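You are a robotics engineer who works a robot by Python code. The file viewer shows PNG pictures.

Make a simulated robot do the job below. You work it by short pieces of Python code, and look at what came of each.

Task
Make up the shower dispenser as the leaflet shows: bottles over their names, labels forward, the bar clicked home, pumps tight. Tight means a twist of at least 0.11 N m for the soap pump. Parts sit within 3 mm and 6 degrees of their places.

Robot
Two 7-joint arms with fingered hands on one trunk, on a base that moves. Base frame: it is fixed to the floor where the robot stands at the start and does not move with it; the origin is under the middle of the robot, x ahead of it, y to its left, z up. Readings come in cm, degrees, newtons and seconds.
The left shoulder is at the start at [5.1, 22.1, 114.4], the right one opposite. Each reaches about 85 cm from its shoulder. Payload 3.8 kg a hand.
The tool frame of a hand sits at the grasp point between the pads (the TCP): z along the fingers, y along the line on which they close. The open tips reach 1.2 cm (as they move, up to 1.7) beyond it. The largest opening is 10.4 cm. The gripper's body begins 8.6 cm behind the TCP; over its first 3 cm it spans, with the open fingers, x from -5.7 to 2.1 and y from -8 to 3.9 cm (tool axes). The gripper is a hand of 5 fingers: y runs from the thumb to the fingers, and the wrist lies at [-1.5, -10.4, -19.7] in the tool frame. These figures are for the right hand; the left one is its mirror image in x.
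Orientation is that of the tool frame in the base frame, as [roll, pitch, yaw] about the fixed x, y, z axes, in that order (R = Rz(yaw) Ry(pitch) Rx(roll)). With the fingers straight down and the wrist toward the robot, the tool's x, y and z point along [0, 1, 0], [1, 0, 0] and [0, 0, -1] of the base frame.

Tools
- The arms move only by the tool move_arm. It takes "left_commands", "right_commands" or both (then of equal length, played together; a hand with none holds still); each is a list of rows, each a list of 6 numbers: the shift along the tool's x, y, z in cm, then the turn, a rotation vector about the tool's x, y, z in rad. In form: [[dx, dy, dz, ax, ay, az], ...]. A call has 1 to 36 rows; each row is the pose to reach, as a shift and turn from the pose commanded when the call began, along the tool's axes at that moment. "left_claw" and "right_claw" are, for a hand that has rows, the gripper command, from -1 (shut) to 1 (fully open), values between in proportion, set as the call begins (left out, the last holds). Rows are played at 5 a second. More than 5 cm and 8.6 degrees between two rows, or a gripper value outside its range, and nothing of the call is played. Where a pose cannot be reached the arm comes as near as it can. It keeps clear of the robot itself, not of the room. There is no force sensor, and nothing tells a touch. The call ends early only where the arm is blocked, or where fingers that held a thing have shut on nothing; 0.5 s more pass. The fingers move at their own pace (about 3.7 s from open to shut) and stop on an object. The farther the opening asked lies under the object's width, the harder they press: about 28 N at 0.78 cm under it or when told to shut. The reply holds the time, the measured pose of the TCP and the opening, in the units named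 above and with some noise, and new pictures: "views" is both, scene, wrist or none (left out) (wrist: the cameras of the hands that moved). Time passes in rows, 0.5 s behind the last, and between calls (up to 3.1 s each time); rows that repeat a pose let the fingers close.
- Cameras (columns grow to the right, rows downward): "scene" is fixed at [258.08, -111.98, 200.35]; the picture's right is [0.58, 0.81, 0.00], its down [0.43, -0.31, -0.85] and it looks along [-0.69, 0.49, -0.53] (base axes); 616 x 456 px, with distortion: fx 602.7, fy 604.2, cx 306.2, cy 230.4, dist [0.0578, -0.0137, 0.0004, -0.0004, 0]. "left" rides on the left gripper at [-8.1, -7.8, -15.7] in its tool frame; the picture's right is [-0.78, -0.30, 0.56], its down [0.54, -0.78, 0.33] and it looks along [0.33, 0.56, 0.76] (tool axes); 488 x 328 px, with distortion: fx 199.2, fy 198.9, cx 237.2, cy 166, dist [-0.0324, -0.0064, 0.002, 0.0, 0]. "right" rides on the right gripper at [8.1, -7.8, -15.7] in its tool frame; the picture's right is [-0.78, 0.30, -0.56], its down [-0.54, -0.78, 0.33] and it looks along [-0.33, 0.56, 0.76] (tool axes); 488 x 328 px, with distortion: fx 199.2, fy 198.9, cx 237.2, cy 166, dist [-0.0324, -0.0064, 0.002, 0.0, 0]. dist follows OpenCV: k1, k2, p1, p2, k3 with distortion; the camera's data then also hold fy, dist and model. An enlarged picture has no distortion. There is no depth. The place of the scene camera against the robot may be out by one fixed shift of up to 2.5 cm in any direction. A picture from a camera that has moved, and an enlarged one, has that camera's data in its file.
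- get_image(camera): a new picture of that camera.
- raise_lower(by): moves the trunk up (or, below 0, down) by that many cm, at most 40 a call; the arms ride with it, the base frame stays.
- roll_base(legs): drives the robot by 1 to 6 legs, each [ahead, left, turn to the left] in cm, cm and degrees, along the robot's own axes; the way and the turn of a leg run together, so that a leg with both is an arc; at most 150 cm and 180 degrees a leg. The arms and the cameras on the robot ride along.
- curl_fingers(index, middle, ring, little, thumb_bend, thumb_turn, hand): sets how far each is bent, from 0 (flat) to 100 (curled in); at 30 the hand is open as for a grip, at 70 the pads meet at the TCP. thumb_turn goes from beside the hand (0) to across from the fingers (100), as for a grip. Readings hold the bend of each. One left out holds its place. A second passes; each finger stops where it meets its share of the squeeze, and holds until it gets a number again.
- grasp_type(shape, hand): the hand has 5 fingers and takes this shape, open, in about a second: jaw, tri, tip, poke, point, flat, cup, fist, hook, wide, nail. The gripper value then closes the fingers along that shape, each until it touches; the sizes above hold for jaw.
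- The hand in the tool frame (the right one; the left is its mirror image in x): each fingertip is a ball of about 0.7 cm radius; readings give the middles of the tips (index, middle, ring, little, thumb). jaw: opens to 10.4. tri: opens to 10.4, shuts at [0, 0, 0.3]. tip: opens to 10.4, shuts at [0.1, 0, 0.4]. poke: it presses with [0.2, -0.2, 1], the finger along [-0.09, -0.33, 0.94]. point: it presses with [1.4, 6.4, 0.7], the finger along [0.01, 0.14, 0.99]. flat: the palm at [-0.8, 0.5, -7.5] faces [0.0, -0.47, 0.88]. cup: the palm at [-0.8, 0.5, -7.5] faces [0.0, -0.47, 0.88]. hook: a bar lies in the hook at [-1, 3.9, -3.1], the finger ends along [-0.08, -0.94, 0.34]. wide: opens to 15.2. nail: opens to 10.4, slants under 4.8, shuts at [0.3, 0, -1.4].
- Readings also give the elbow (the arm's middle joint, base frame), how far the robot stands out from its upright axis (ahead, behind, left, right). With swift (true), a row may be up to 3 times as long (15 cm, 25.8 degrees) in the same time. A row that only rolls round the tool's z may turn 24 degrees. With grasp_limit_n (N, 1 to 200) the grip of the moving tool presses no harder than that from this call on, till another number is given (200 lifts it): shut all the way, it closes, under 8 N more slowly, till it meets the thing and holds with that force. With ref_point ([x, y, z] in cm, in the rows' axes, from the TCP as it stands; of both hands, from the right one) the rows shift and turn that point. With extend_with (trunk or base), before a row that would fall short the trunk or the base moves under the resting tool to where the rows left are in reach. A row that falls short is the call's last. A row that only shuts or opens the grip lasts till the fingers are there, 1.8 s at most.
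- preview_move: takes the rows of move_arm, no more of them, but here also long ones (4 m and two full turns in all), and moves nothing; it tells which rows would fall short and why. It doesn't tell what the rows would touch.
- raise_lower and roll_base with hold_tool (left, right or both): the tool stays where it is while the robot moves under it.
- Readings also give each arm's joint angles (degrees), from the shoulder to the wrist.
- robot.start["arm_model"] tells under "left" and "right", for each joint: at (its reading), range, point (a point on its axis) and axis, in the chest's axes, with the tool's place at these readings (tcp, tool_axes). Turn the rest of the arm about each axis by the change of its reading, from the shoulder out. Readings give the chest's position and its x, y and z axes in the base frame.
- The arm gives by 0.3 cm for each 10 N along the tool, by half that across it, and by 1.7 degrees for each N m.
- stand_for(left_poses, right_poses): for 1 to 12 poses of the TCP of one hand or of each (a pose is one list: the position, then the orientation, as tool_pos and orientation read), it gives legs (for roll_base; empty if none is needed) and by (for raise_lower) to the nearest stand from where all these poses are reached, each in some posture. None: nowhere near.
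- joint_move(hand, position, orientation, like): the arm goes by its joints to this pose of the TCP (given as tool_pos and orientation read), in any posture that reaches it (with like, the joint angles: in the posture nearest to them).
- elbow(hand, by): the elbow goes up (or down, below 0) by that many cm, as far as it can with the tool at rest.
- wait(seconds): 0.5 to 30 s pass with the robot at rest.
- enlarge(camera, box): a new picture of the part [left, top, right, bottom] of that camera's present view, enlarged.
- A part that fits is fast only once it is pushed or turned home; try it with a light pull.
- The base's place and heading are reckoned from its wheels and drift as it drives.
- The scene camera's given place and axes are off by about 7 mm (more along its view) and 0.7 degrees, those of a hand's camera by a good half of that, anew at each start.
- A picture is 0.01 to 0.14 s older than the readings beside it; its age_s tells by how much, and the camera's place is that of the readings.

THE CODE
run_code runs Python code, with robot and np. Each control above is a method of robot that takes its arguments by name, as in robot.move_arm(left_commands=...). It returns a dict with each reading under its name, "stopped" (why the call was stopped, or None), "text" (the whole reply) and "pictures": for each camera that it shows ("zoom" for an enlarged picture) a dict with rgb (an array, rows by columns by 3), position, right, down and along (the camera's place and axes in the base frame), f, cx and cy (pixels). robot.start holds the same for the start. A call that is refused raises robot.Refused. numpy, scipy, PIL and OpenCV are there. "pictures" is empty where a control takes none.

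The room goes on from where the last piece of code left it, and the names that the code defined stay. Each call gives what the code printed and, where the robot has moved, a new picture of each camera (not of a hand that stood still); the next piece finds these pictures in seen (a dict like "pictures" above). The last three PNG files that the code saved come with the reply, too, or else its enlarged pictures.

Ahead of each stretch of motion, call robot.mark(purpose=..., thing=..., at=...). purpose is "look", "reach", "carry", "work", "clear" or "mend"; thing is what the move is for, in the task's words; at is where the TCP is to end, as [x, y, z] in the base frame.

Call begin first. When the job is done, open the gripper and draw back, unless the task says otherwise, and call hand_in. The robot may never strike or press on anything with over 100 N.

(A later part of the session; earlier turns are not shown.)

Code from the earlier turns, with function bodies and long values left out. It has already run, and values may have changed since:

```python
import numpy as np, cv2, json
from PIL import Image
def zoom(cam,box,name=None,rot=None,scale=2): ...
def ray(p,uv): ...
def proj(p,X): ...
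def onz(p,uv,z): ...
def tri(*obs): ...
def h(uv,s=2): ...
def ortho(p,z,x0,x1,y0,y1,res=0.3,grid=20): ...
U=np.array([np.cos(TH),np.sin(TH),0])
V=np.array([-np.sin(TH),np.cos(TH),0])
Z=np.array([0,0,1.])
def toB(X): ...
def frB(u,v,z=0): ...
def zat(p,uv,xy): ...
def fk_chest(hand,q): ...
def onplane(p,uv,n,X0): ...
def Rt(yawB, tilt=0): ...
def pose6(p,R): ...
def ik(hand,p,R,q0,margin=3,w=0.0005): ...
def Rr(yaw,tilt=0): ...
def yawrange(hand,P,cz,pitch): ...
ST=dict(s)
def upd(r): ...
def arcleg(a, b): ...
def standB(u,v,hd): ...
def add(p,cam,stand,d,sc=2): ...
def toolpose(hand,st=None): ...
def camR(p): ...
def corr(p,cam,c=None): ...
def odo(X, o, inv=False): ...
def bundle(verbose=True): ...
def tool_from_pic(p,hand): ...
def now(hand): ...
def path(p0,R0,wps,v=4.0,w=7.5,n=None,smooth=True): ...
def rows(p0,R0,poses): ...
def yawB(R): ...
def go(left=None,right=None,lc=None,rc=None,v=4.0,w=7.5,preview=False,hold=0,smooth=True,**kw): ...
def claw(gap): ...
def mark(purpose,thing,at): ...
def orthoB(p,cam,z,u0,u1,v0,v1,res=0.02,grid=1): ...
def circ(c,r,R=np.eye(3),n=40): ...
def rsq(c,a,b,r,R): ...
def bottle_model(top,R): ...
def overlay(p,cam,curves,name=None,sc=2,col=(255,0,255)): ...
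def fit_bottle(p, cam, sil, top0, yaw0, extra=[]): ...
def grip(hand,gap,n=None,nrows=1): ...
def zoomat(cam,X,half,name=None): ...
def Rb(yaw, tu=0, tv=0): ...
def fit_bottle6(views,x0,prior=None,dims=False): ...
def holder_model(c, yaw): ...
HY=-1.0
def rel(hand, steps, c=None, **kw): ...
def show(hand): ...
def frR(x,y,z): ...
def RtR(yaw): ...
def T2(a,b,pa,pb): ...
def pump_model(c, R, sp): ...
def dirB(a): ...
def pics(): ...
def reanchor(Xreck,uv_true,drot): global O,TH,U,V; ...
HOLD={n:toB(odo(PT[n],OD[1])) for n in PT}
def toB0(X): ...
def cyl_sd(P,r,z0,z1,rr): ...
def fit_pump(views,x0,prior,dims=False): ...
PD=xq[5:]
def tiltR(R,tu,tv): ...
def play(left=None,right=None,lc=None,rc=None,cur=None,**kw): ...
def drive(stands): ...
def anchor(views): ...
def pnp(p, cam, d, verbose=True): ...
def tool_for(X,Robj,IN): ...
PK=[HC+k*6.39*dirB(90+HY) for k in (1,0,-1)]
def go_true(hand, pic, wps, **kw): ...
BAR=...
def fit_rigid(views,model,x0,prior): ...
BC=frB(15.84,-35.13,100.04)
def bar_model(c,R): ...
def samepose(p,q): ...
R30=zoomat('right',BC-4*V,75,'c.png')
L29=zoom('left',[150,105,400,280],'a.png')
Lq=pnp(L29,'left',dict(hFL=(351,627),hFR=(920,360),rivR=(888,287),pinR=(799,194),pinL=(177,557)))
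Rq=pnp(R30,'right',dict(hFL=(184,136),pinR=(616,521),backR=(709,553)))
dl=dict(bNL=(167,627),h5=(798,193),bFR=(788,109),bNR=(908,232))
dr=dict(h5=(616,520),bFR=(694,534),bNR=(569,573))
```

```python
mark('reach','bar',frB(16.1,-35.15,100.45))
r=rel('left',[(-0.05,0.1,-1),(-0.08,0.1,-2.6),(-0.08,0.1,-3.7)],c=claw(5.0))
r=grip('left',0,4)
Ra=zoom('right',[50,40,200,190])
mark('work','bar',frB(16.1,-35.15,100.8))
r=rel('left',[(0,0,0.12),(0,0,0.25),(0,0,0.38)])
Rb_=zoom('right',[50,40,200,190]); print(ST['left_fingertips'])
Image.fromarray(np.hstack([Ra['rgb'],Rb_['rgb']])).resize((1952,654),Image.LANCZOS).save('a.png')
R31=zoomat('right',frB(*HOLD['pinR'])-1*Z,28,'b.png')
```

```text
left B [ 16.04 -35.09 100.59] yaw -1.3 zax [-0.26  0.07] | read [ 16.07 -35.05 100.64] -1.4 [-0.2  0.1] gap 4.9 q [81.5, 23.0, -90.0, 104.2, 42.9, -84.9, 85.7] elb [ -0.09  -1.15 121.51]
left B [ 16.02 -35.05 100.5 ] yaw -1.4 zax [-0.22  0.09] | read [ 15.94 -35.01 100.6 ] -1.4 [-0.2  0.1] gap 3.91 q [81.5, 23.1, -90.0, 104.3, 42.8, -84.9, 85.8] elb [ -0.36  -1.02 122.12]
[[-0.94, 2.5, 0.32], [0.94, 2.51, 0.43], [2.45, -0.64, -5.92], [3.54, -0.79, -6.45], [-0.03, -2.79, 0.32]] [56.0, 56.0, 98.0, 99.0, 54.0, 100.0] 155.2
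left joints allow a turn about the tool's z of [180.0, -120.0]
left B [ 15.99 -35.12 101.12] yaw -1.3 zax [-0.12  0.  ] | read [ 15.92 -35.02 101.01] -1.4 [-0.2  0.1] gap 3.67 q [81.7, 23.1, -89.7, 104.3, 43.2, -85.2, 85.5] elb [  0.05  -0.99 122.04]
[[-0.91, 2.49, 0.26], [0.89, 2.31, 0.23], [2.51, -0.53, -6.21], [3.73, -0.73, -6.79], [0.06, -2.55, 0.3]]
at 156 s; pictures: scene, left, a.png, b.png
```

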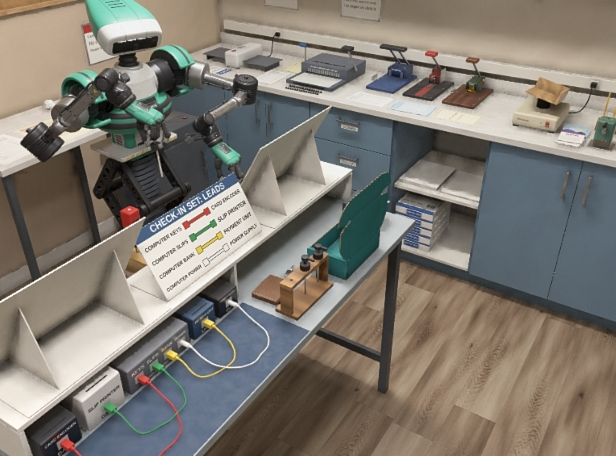

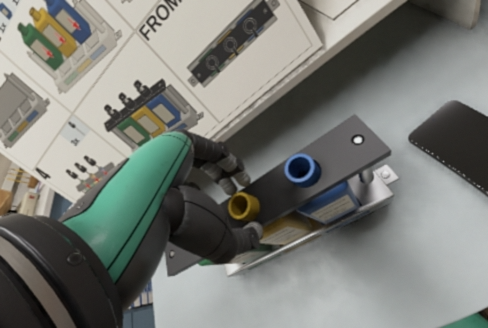

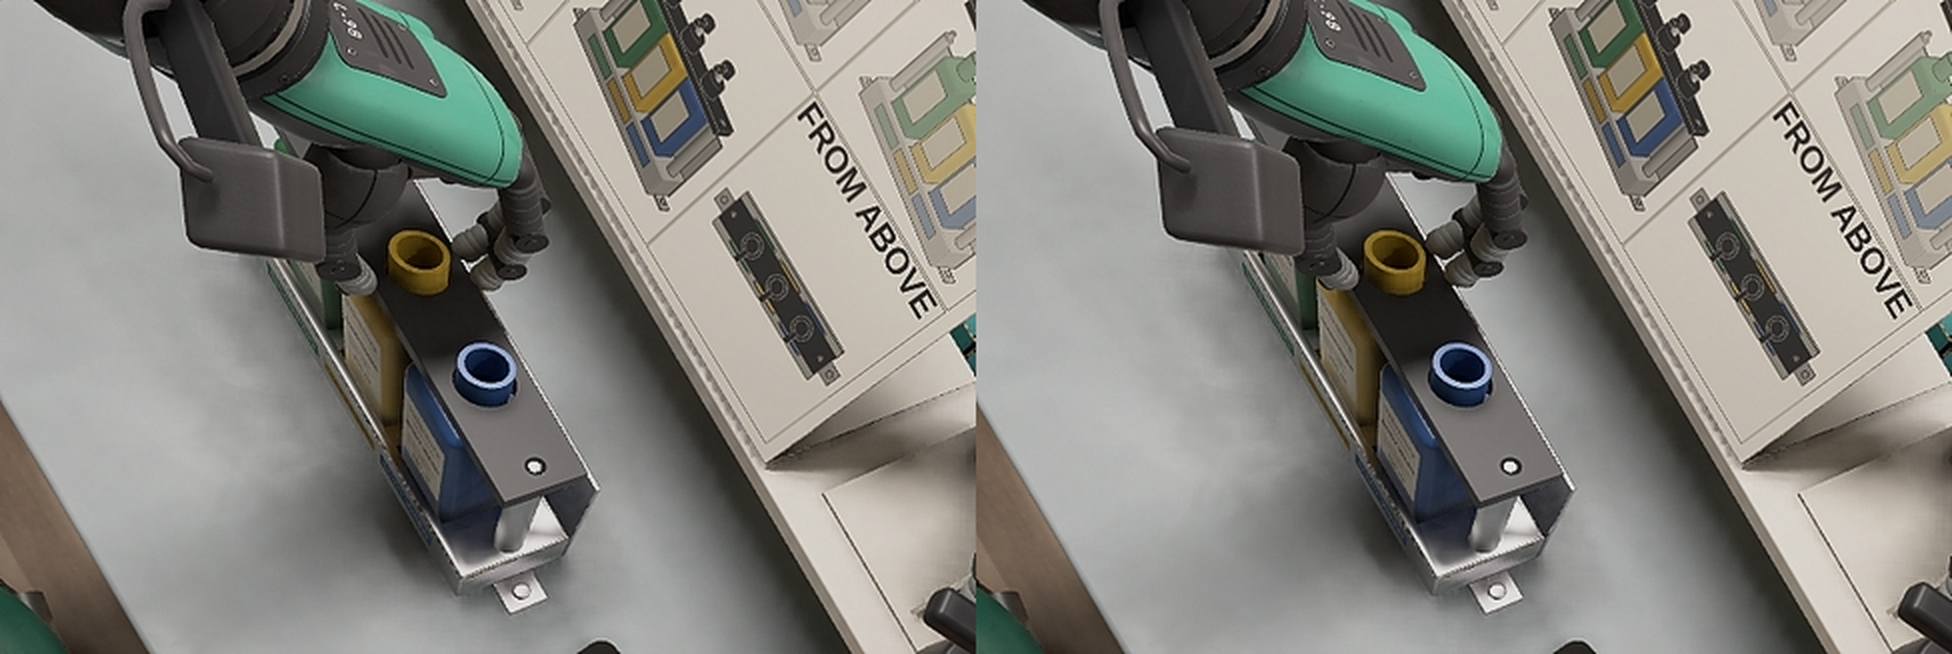

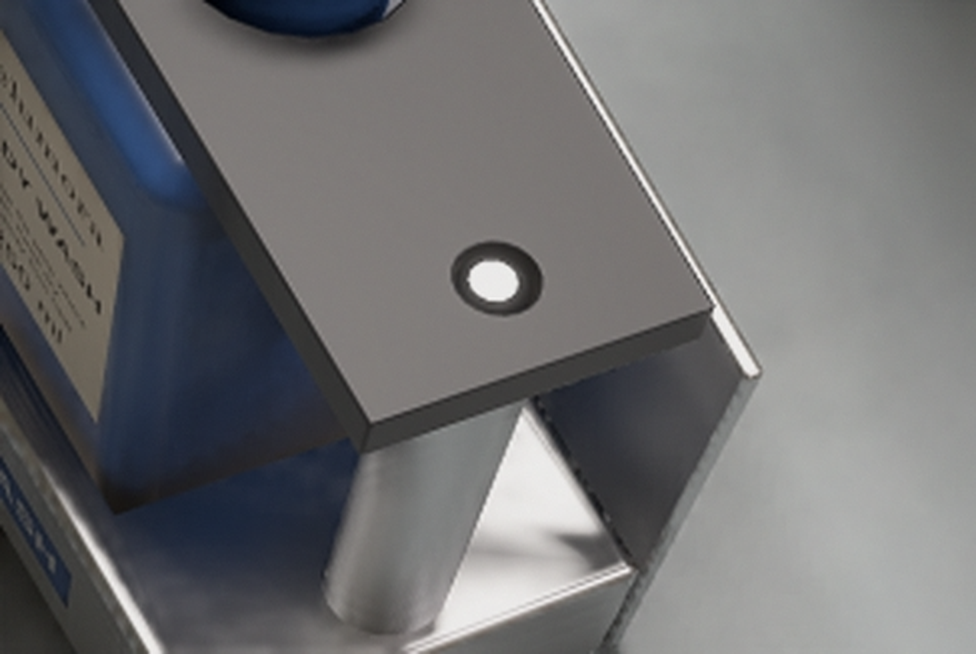

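```python
mark('work','bar',frB(15.95,-38.3,100.5))
r=rel('left',[(0,-0.3,0.1),(0,-1.2,0.2),(0,-2.4,0.2),(0,-3.2,0),(0,-3.25,-0.5),(0,-3.25,-0.8)],c=claw(4.8))
r=grip('left',0,5,nrows=2)
Ra=zoomat('right',frB(*HOLD['pinR'])+3*V,40)
r=rel('left',[(0,0,0.1),(0,0,0.2),(0,0,0.32)])
Rb_=zoomat('right',frB(*HOLD['pinR'])+3*V,40); print(ST['left_fingertips'])
Image.fromarray(np.hstack([Ra['rgb'],Rb_['rgb']])).resize((1952,654),Image.LANCZOS).save('a.png')
```

```text
left B [ 16.   -38.42 100.08] yaw -1.3 zax [-0.14  0.19] | read [ 15.92 -38.37 100.14] -1.4 [-0.2  0.1] gap 4.8 q [80.5, 16.6, -89.9, 98.6, 41.9, -85.6, 86.4] elb [  0.29  -4.09 121.37]
left B [ 16.03 -38.42 100.09] yaw -1.3 zax [-0.1  0.2] | read [ 15.95 -38.37 100.16] -1.4 [-0.2  0.1] gap 3.69 q [80.6, 16.6, -89.9, 98.6, 41.9, -85.6, 86.4] elb [  0.29  -4.09 121.37]
[[-0.88, 2.38, 0.38], [0.96, 2.41, 0.39], [2.38, -0.63, -6.23], [3.57, -0.7, -6.73], [-0.01, -3.03, 0.36]] [57.0, 57.0, 99.0, 100.0, 55.0, 100.0] 159.7
left joints allow a turn about the tool's z of [160.0, -100.0]
left B [ 16.09 -38.28 100.17] yaw -1.4 zax [-0.27  0.16] | read [ 15.97 -38.41 100.18] -1.4 [-0.3   0.21] gap 3.62 q [80.6, 16.7, -89.7, 98.8, 42.1, -85.8, 86.2] elb [  0.29  -4.09 121.37]
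[[-1.01, 2.4, 0.36], [0.96, 2.41, 0.39], [2.51, -0.61, -6.38], [3.7, -0.66, -6.9], [-0.01, -3.03, 0.36]]
at 161 s; pictures: scene, left, a.png
```

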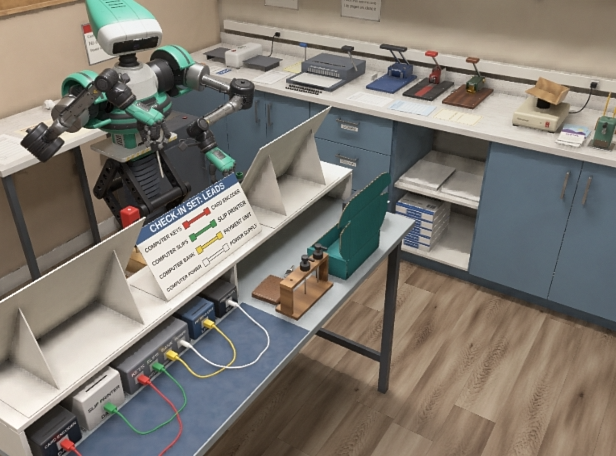

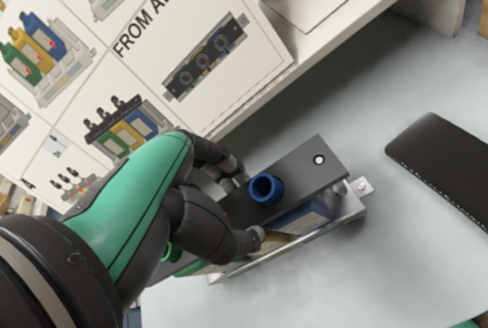

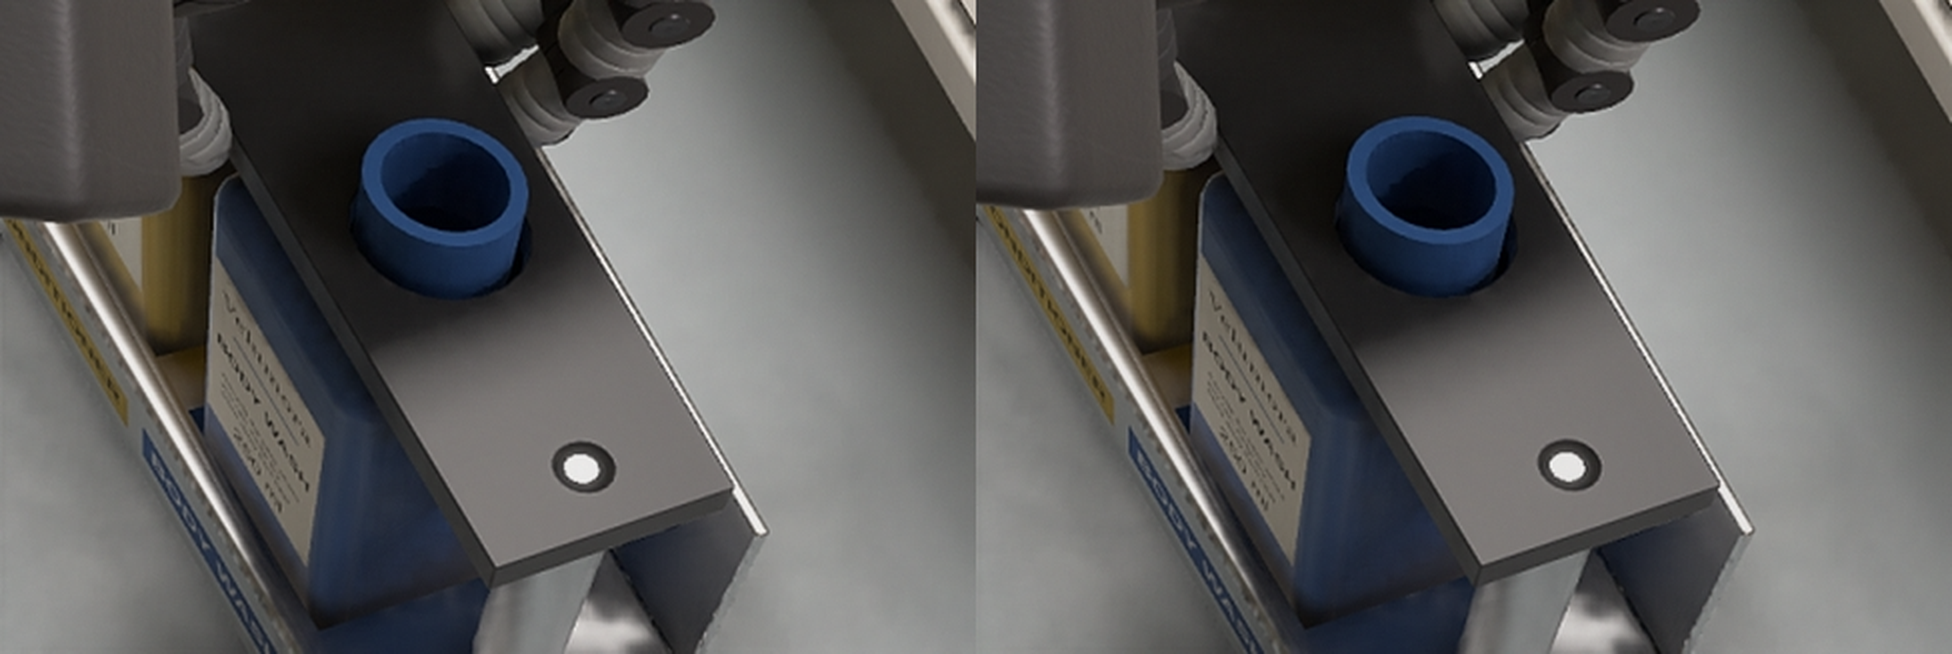

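```python
mark('clear','bar',frB(10,-7,113))
r=rel('left',[(0,0,-0.2),(0,0,-0.2),(0,0,-0.2)],c=claw(5.4))
r=go(left=[(frB(15.9,-38.2,106),Rt(-2)),(frB(10,-7,113),Rt(-55))],lc=claw(4.9))
p,R=now('right'); R33=zoomat('right',p-1*Z,60,'a.png'); L33=zoomat('left',BC-2*Z,75,'b.png')
```

```text
left B [ 16.16 -38.27 100.26] yaw -1.2 zax [-0.2   0.07] | read [ 16.06 -38.47 100.21] -1.4 [-0.2  0.1] gap 5.23 q [80.6, 16.8, -89.6, 98.8, 42.0, -85.8, 86.2] elb [  0.43  -3.88 121.71]
left joints allow a turn about the tool's z of [160.0, -170.0]
left B [  9.96  -6.98 113.05] yaw -55.0 zax [ 0.25 -0.36] | read [  9.83  -7.09 113.17] -55.0 [ 0.23 -0.33] gap 4.93 q [82.6, 86.6, -70.4, 122.1, 105.7, -63.0, -17.5] elb [-21.97  20.61 127.23]
at 164 s; pictures: scene, left, a.png, b.png
```

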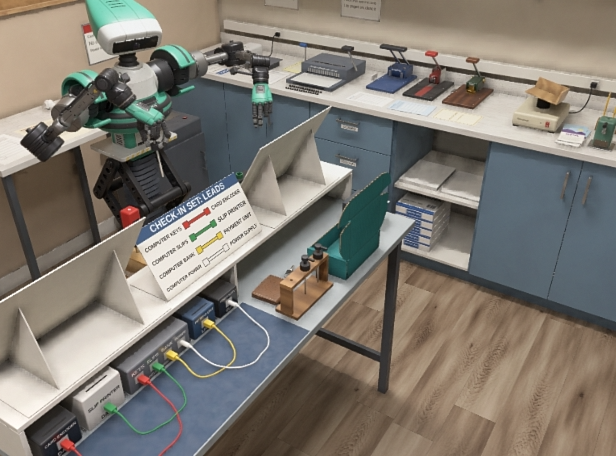

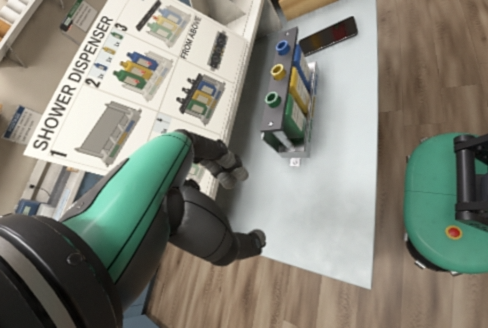

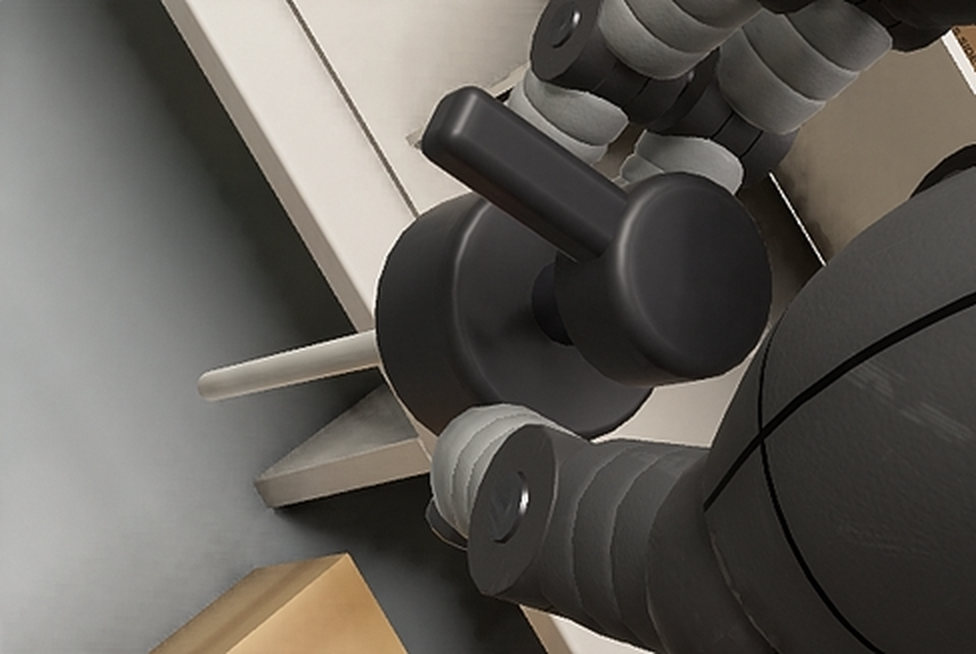

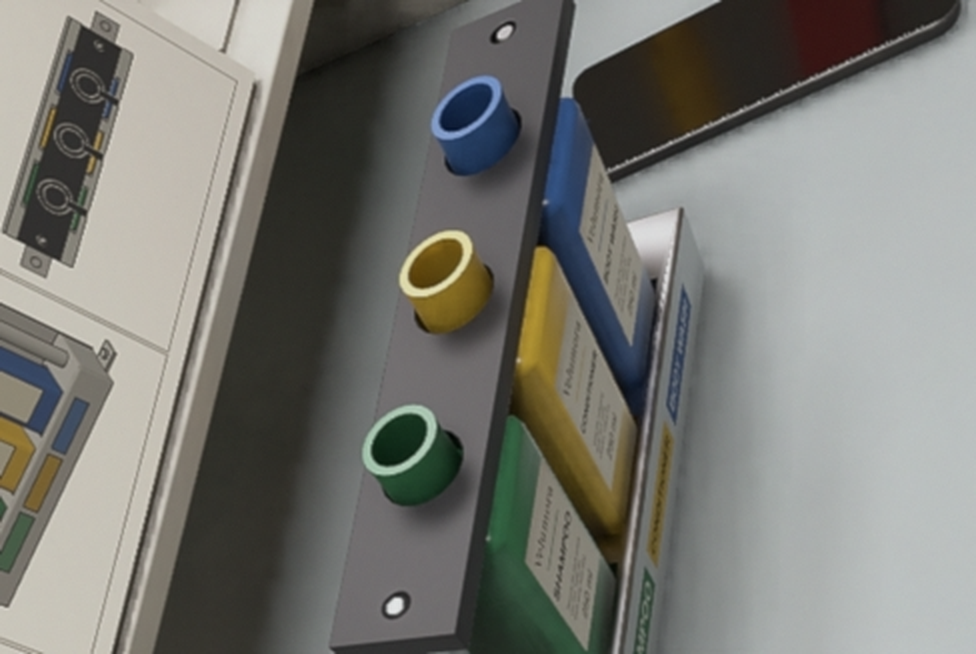

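```python
def pump_in_hand(pic,hand,d,sp):
    p,R=tool_from_pic(pic,hand)
    xq,f=fit_pump([(pic,hand,d)],[*toB(p+1.1*R[:,2]),R[:,2]@U*57.3,R[:,2]@V*57.3],[1,1,.1,10,10]); c=frB(*xq[:3]); z=Rb(0,*xq[3:5])[:,2]
    top=c-3.85*z; sx=onplane(corr(pic,hand),h(sp),z,top)-top; print('spout len',np.linalg.norm(sx)); sx/=np.linalg.norm(sx)
    Rp=np.array([sx,np.cross(z,sx),z]).T
    IN=(R.T@(c-p),R.T@Rp); print(xq,'rms',np.sqrt(np.mean(f**2)),'in hand',IN[0],IN[1][:,2]*57.3,'spout',np.degrees(np.arctan2(IN[1][1,0],IN[1][0,0])))
    return IN
PIN={}
PIN['right']=pump_in_hand(R33,'right',dict(c=[(375,312),(394,248),(408,410),(450,199),(638,405)],h=[(685,173),(772,283),(740,364),(757,224),(640,384)],end=[(205,387)],t=[(360,332),(365,368)]),(458,107))
Lq=pnp(L33,'left',dict(pinL=(396,605),pinR=(505,32),hFR=(682,209),gIn=(400,441),yIn=(437,265),bIn=(467,109)))
print([toB(onz(corr(Lq,'left'),h(uv),101.66)) for uv in [(400,441),(437,265),(467,109)]])
NK=[frB(*toB(k)[:2],101.66) for k in PK]
FWD=90+HY   # pump frame yaw for spout forward
wr=[tool_for(NK[1]+16*Z-4*V,Rt(FWD-8),PIN['right']),tool_for(NK[1]+10.6*Z,Rt(FWD),PIN['right'])]
mark('carry','soap pump',NK[1]+1*Z)
r=go(right=wr,v=3.2)
R34=zoomat('right',NK[1]+2*Z,85,'a.png'); L34=zoomat('left',NK[1]+1*Z,75,'b.png')
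```

```text
spout len 3.0157547758144445
[ 12.98 -63.78 124.87   3.97   2.17] rms 0.01834779809772879 in hand [-0.01  0.1   1.1 ] [-0.06  4.53 57.12] spout 4.352212417430992
pnp left shift [ 0.01 -0.11 -0.04] [-0.14 -0.02  0.02] rms 0.024037034761837696 tcp [  9.97  -7.09 113.01] -55.00146413931232
[array([ 16.02, -28.66, 101.66]), array([ 15.81, -35.13, 101.66]), array([ 15.72, -41.41, 101.66])]
right joints allow a turn about the tool's z of [230.0, -70.0]
right B [ 15.76 -35.27 113.39] yaw 93.6 zax [-0.01 -4.55] | read [ 15.96 -35.22 113.47] 93.6 [ 0.08 -4.5 ] gap 2.28 q [73.3, 23.1, -51.0, 83.7, 90.7, -94.3, -41.5] elb [ -5.03 -63.3  119.83]
at 167 s; pictures: scene, right, a.png, b.png
```

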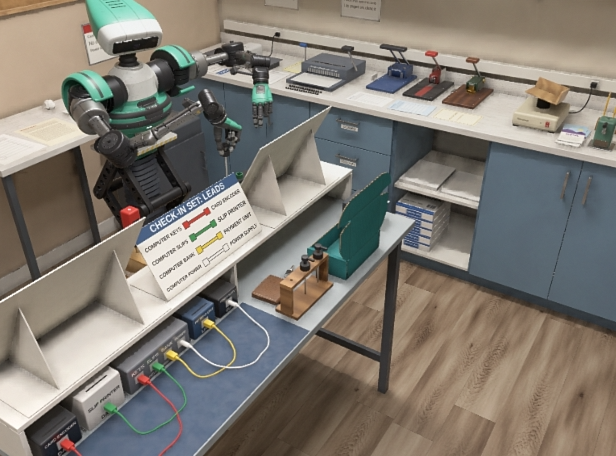

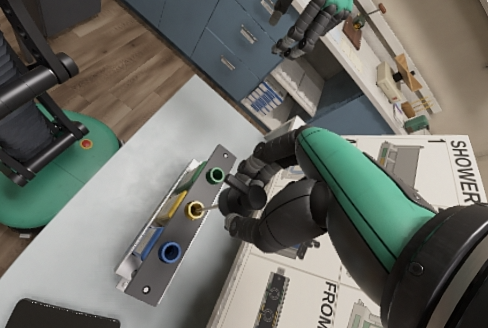

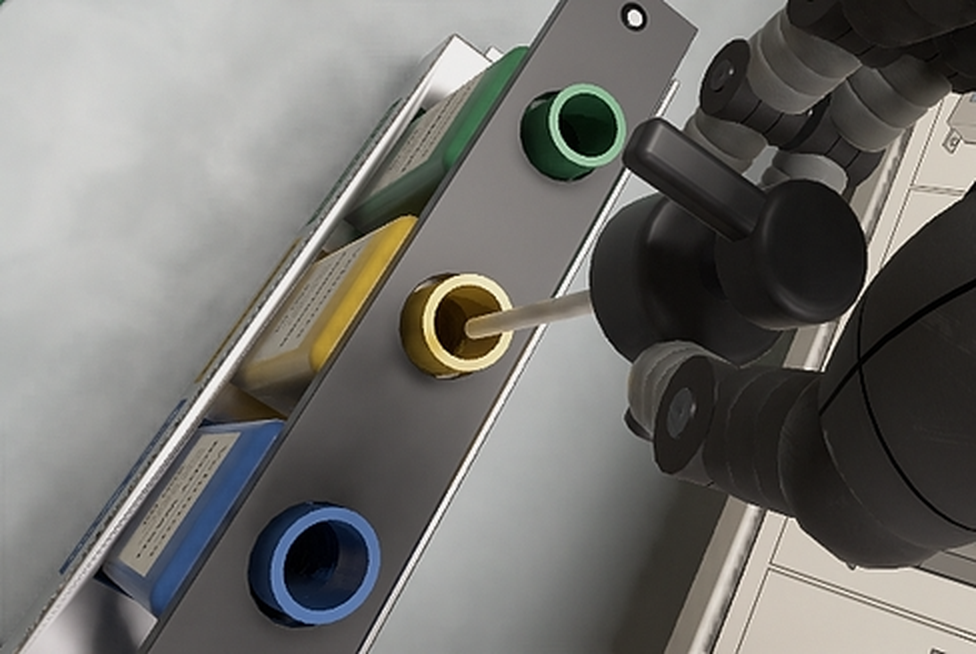

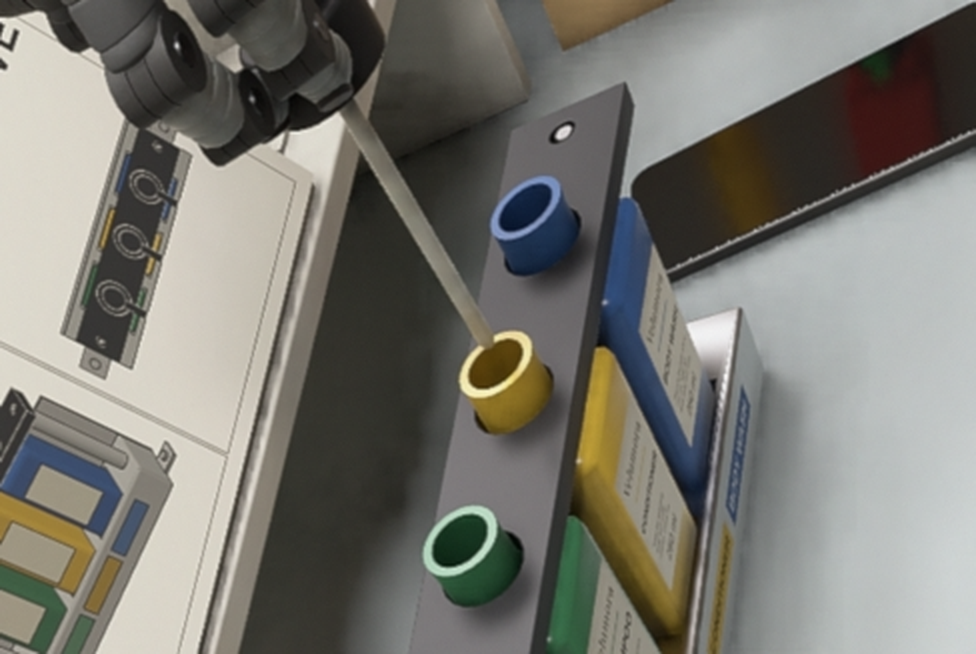

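```python
Rq=pnp(R34,'right',dict(pinL=(635,17),hFL=(455,35),gIn=(587,126),yIn=(468,323),bIn=(326,564)))
Lq=pnp(L34,'left',dict(pinR=(564,132),hFR=(741,309),gIn=(460,541),yIn=(496,365),bIn=(526,209)))
X,e=T2((472,329),(486,341),Rq,Lq); N,e2=T2((468,323),(496,365),Rq,Lq); print('tube end',toB(X),e,'neck',toB(N),e2)
pt,Rt_=tool_from_pic(Rq,'right'); c=pt+Rt_@PIN['right'][0]; z=(Rt_@PIN['right'][1])[:,2]; print('collar',toB(c),'model end',toB(c+9.65*z))
print('tube top from left',toB(onplane(corr(Lq,'left'),h((349,110)),V,c)))
wr=[tool_for(N+9*Z,Rt(FWD),PIN['right']),tool_for(N+0.5*Z,Rt(FWD),PIN['right'])]
r=go_true('right',Rq,wr,v=1.6)
R35=zoomat('right',NK[1]+1*Z,100,'a.png'); L35=zoomat('left',NK[1]+1*Z,60,'b.png')
```

```text
pnp right shift [-0.   -0.29 -0.07] [-0.01  0.09 -0.04] rms 0.01939787116639624 tcp [ 15.76 -35.56 113.32] 93.59594858476054
pnp left shift [0.08 0.02 0.05] [-0.03 -0.05 -0.11] rms 0.022014379901260678 tcp [ 10.02  -7.04 112.9 ] -55.10495823256251
tube end [ 15.84 -35.44 102.39] [0.04, 0.04] neck [ 15.84 -35.17 101.63] [0.0, 0.0]
collar [ 15.76 -35.55 112.22] model end [ 15.7  -35.55 102.57]
tube top from left [ 16.03 -35.55 110.64]
right joints allow a turn about the tool's z of [210.0, -120.0]
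right B [ 15.72 -35.09 103.25] yaw 93.5 zax [ 0.58 -4.73] | read [ 15.89 -34.97 103.31] 93.6 [ 0.69 -4.66] gap 2.23 q [63.8, 25.6, -55.6, 85.7, 85.5, -85.0, -46.6] elb [ -6.62 -63.74 115.67]
at 169 s; pictures: scene, right, a.png, b.png
```

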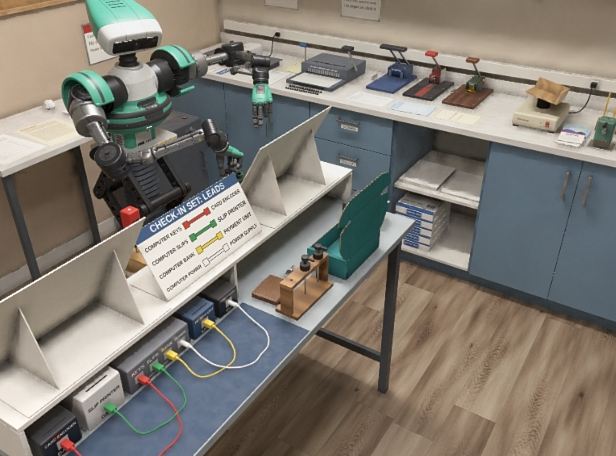

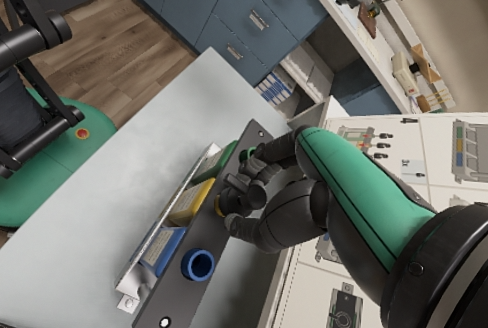

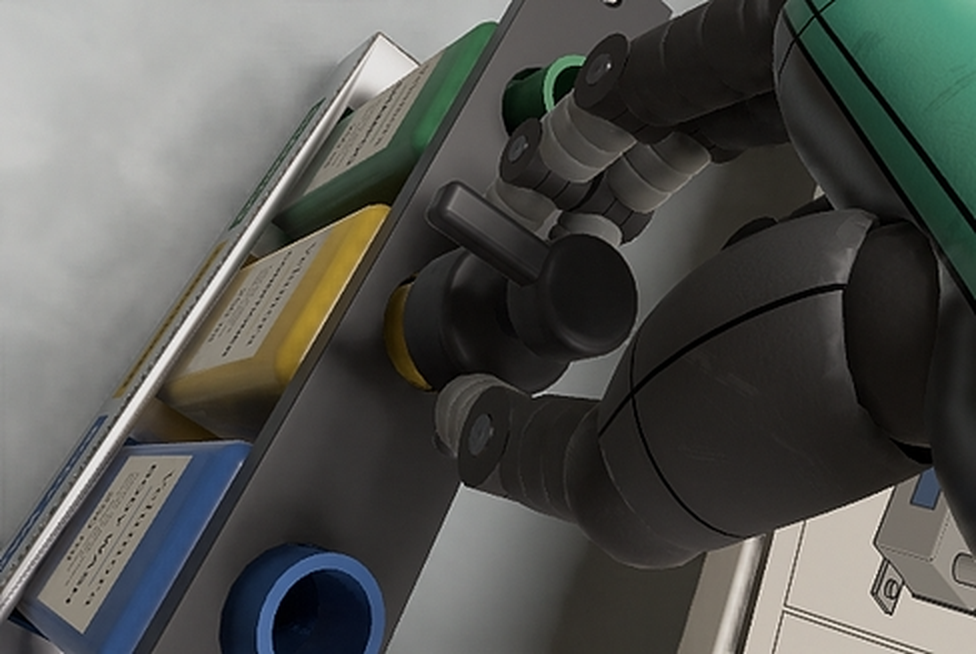

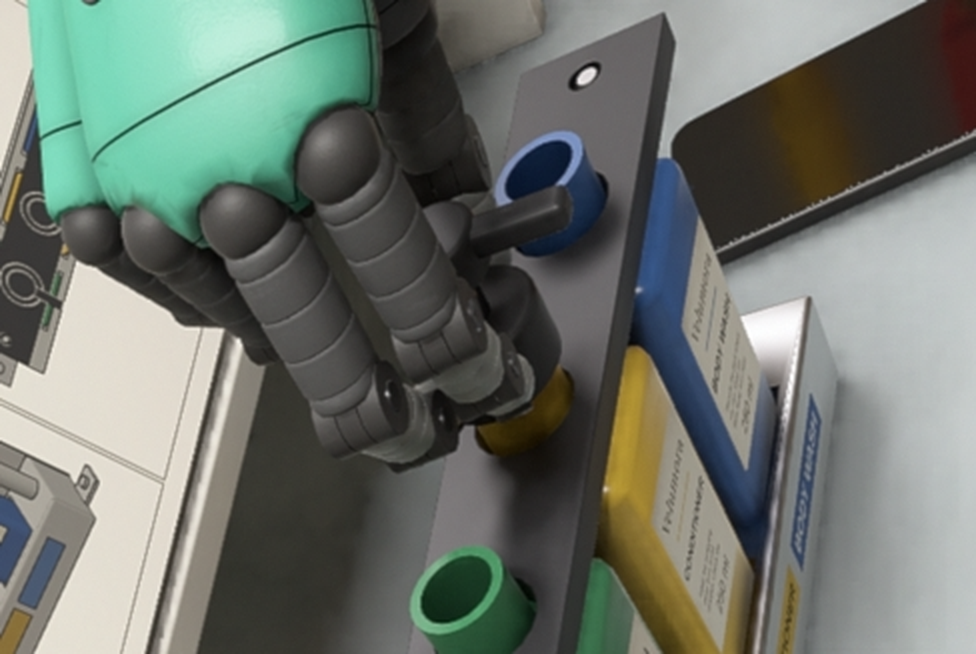

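```python
R36=zoom('right',[90,120,330,328],'c.png')
Rq=pnp(R35,'right',dict(hFL=(379,33),bIn=(322,614)))
pt,Rt_=tool_from_pic(Rq,'right'); c=pt+Rt_@PIN['right'][0]; print('collar',toB(c))
overlay(Rq,'right',pump_model(c,Rt_@PIN['right'][1],(Rt_@PIN['right'][1])[:,0])+[circ(frB(*toB(k)[:2],100.12),1.38) for k in NK]+bar_model(frB(15.88,-35.14,100.12),Rt(-1.16)),'a.png')
Lq=pnp(L35,'left',dict(pinR=(586,76),hFR=(810,297),gIn=(458,590),bIn=(541,172)))
overlay(Lq,'left',pump_model(c,Rt_@PIN['right'][1],(Rt_@PIN['right'][1])[:,0]),'b.png');
```

```text
pnp right shift [-0.12 -0.42  0.21] [ 0.14  0.07 -0.03] rms 0.006617162322121348 tcp [ 15.6  -35.52 103.46] 93.47047501700277
collar [ 15.61 -35.5  102.35]
pnp left shift [0.1  0.01 0.09] [ 0.05 -0.08 -0.2 ] rms 0.02596872019554117 tcp [ 10.05  -7.04 112.95] -55.18831725201797
at 169 s; pictures: c.png, a.png, b.png
```

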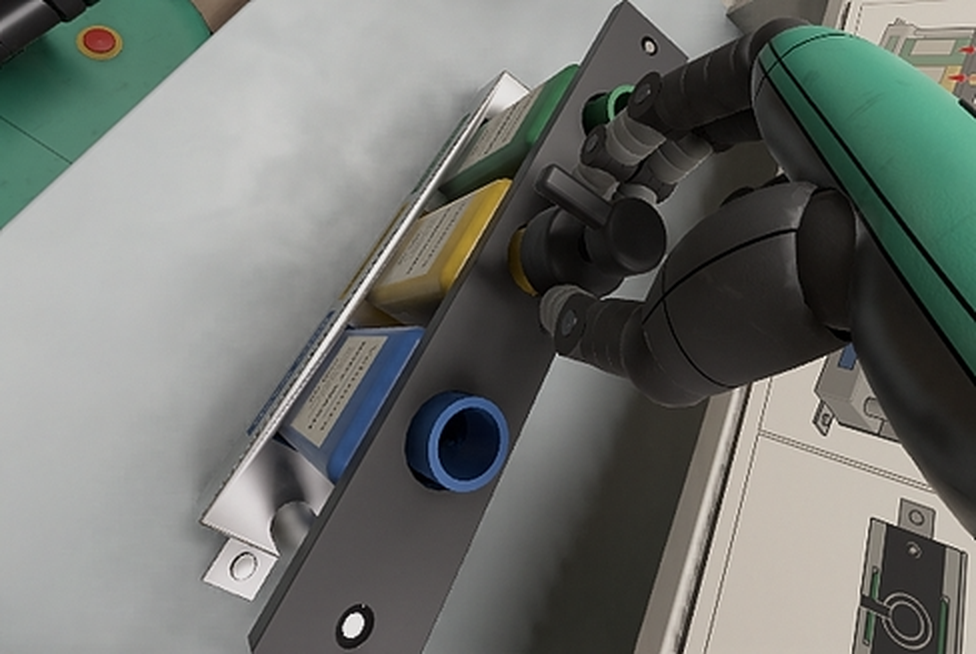

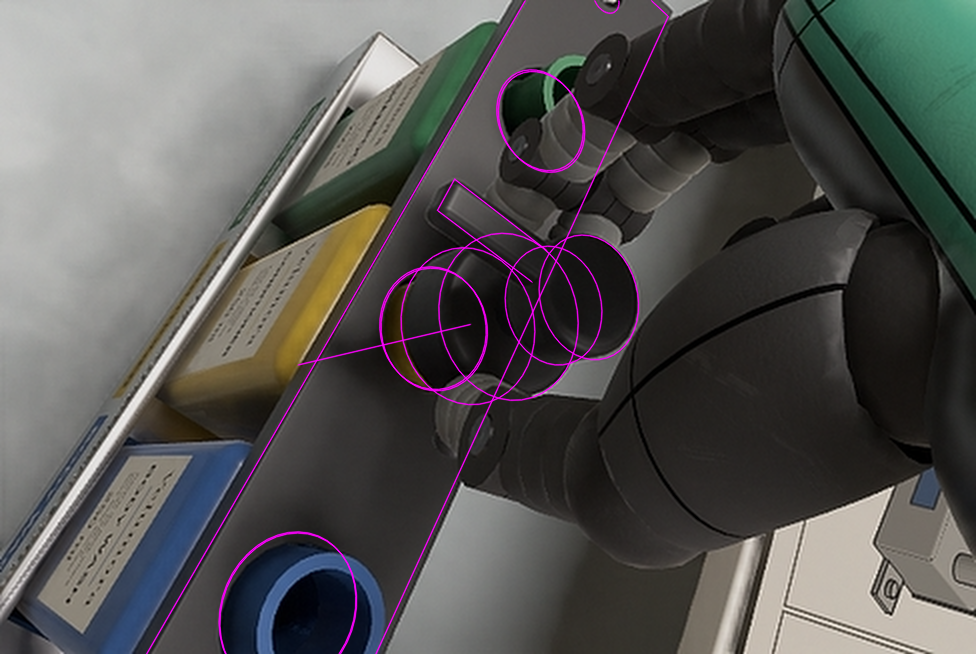

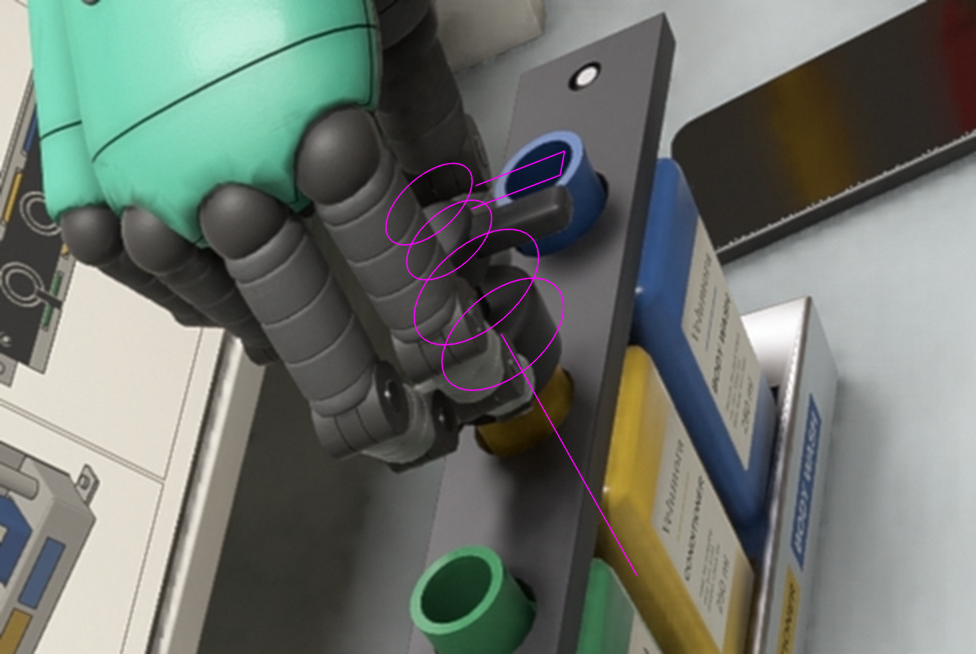

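```python
Rq=pnp(R36,'right',dict(pinL=(650,46),pinR=(354,625),hFL=(503,71),hFR=(201,522),rivR=(243,566),bIn=(468,443)))
pt,Rt_=tool_from_pic(Rq,'right'); c=pt+Rt_@PIN['right'][0]; print('collar',toB(c))
Rp=Rt_@PIN['right'][1]
overlay(samepose(R35,Rq),'right',pump_model(c,Rp,Rp[:,0])+bar_model(frB(15.88,-35.14,100.12),Rt(-1.16)),'a.png')
overlay(Lq,'left',pump_model(c,Rp,Rp[:,0])+bar_model(frB(15.88,-35.14,100.12),Rt(-1.16))+[[pt+Rt_@np.array(f)] for f in ST['right_fingertips'][:2]],'b.png');
X,e=T2((448,196),(560,198),samepose(R35,Rq),Lq); print('spout tip',toB(X),e,toB(c-3.85*Rp[:,2]+3.0*Rp[:,0]))
print(L35['age_s'],R35['age_s'],R36['age_s'])
L36=zoomat('left',NK[1]+1*Z,40,'c.png')
```

```text
pnp right shift [-0.1  -0.23 -0.05] [ 0.16 -0.25 -0.21] rms 0.04151726261513305 tcp [ 15.62 -35.33 103.2 ] 93.2688553463156
collar [ 15.64 -35.32 102.1 ]
spout tip [ 12.67 -35.1  105.61] [0.03, 0.03] [ 12.6  -35.25 105.91]
0.133 0.118 0.118
at 169 s; pictures: a.png, b.png, c.png
```

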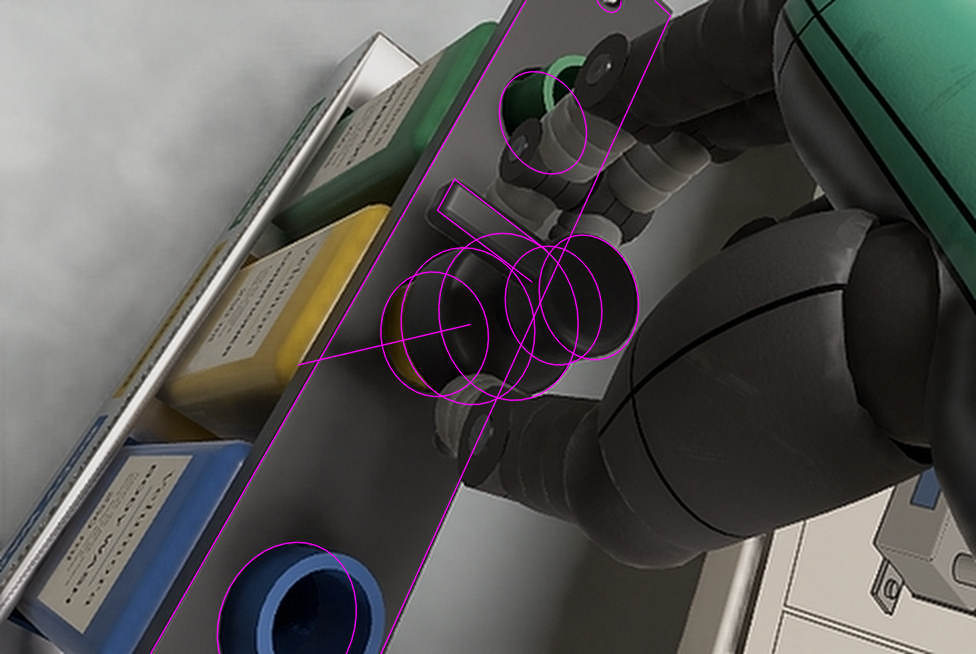

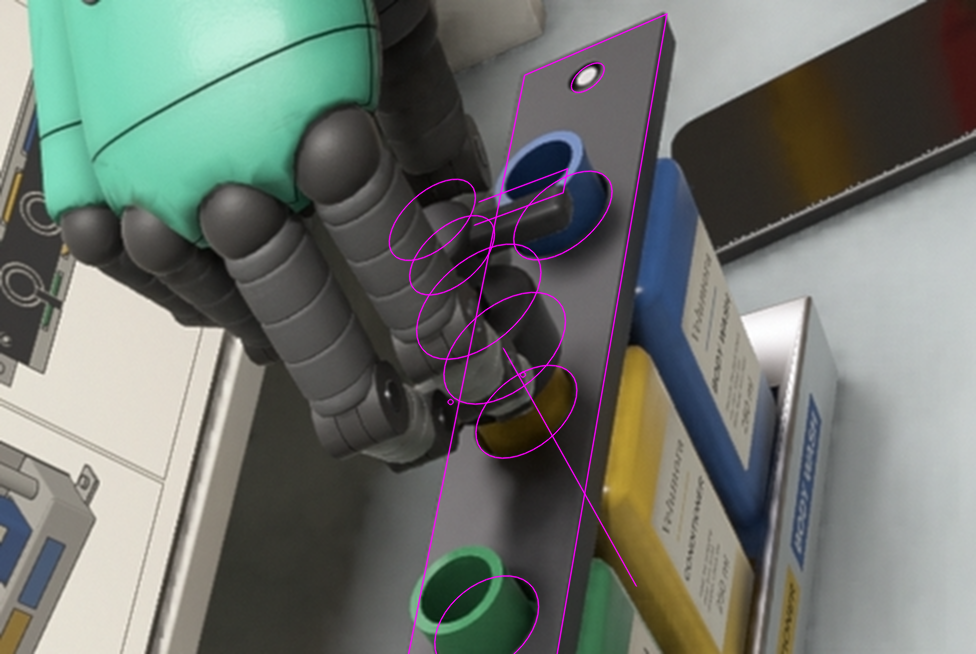

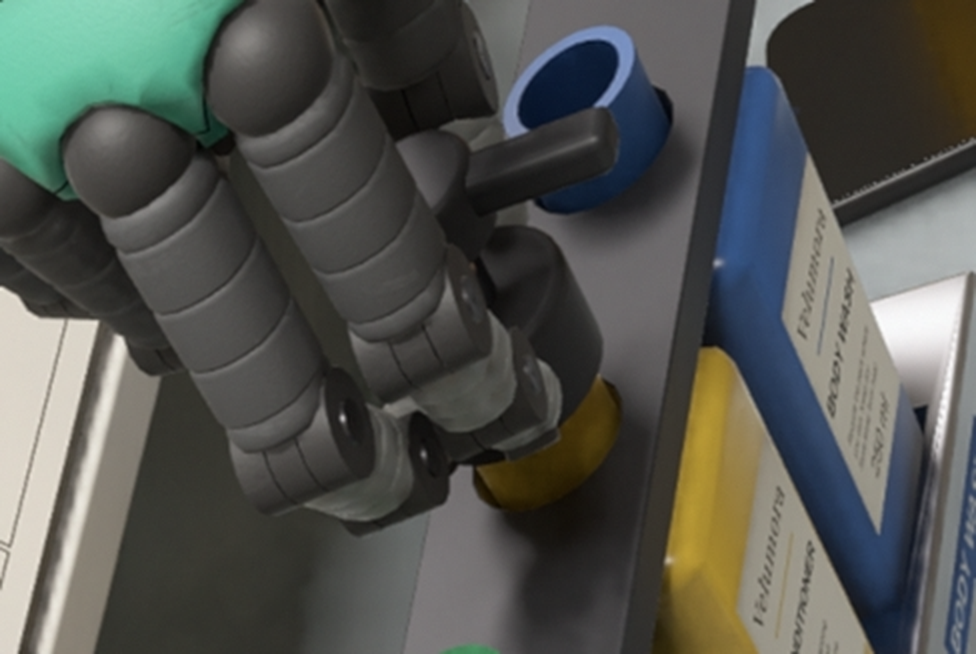

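```python
R37=zoomat('right',now('right')[0]-1*Z,60,'a.png')
dR=dict(c=[(402,320),(414,282),(425,380),(448,252),(562,377)],h=[(586,234),(638,302),(618,349),(628,266),(556,361)])
dL=dict(c=[(525,226),(572,278),(603,360),(585,398)],h=[(440,129),(490,243)])
xq,f=fit_pump([(samepose(R35,Rq),'right',dR),(samepose(L36,Lq),'left',dL)],[*toB(c),Rp[:,2]@U*57.3,Rp[:,2]@V*57.3,*PD],[1,1,1,.7,.7]+[.05]*7,dims=True); print(xq,f)
```

```text
[ 15.9  -35.12 101.62   1.36  -0.67   1.65   1.66   1.1    3.02   4.23   9.65   0.24] [ 0.04 -0.02  0.   -0.03  0.02  0.    0.01  0.    0.   -0.03  0.03 -0.08  0.05  0.04  0.04 -0.    0.01  0.01 -0.01  0.03 -0.02  0.03  0.04  0.01  0.01  0.06
  0.    0.  ]
at 169 s; pictures: a.png
```

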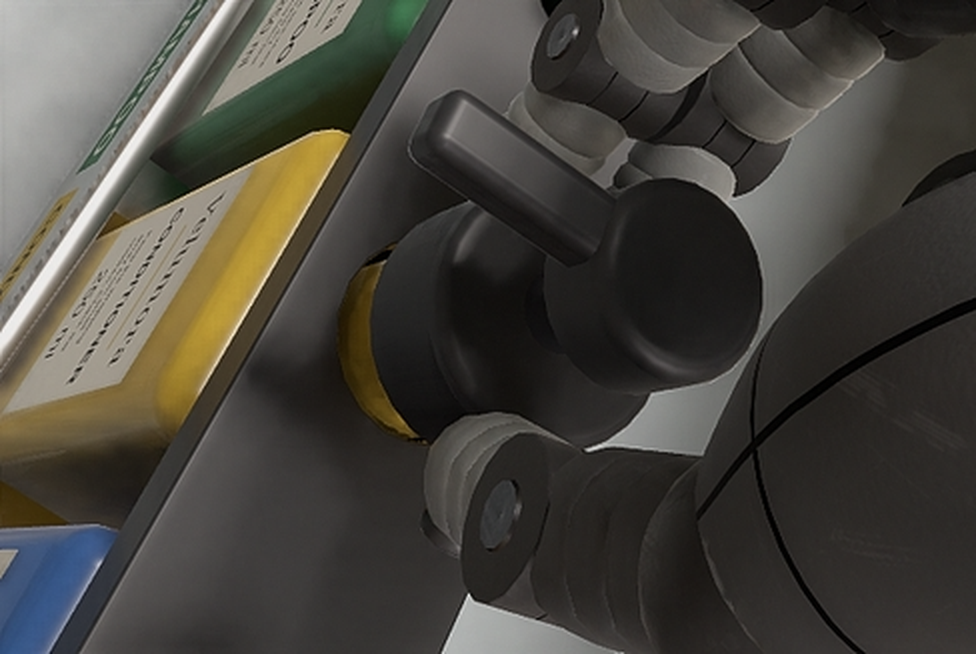

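```python
PD=xq[5:]
mark('carry','soap pump',NK[1]+0.6*Z)
r=rel('right',[(-0.03,0,-z,0,-0.8,0.4) for z in (0.15,0.4,0.65,0.85)])
print(ST['right_fingertips'])
R38=zoomat('right',now('right')[0]-1*Z,60,'a.png'); L37=zoomat('left',NK[1]+1*Z,40,'c.png')
```

```text
right B [ 15.88 -34.96 102.44] yaw 93.6 zax [-0.24 -4.05] | read [ 15.93 -34.91 102.5 ] 93.6 [-0.25 -4.02] gap 2.23 q [63.1, 25.2, -55.6, 84.3, 85.9, -84.6, -47.7] elb [ -6.82 -63.79 115.13]
[[0.88, 1.74, 0.42], [-0.99, 1.79, 0.41], [-2.5, -0.39, -6.63], [-3.68, -0.49, -7.14], [-0.06, -2.13, 0.28]]
at 171 s; pictures: scene, right, a.png, c.png
```

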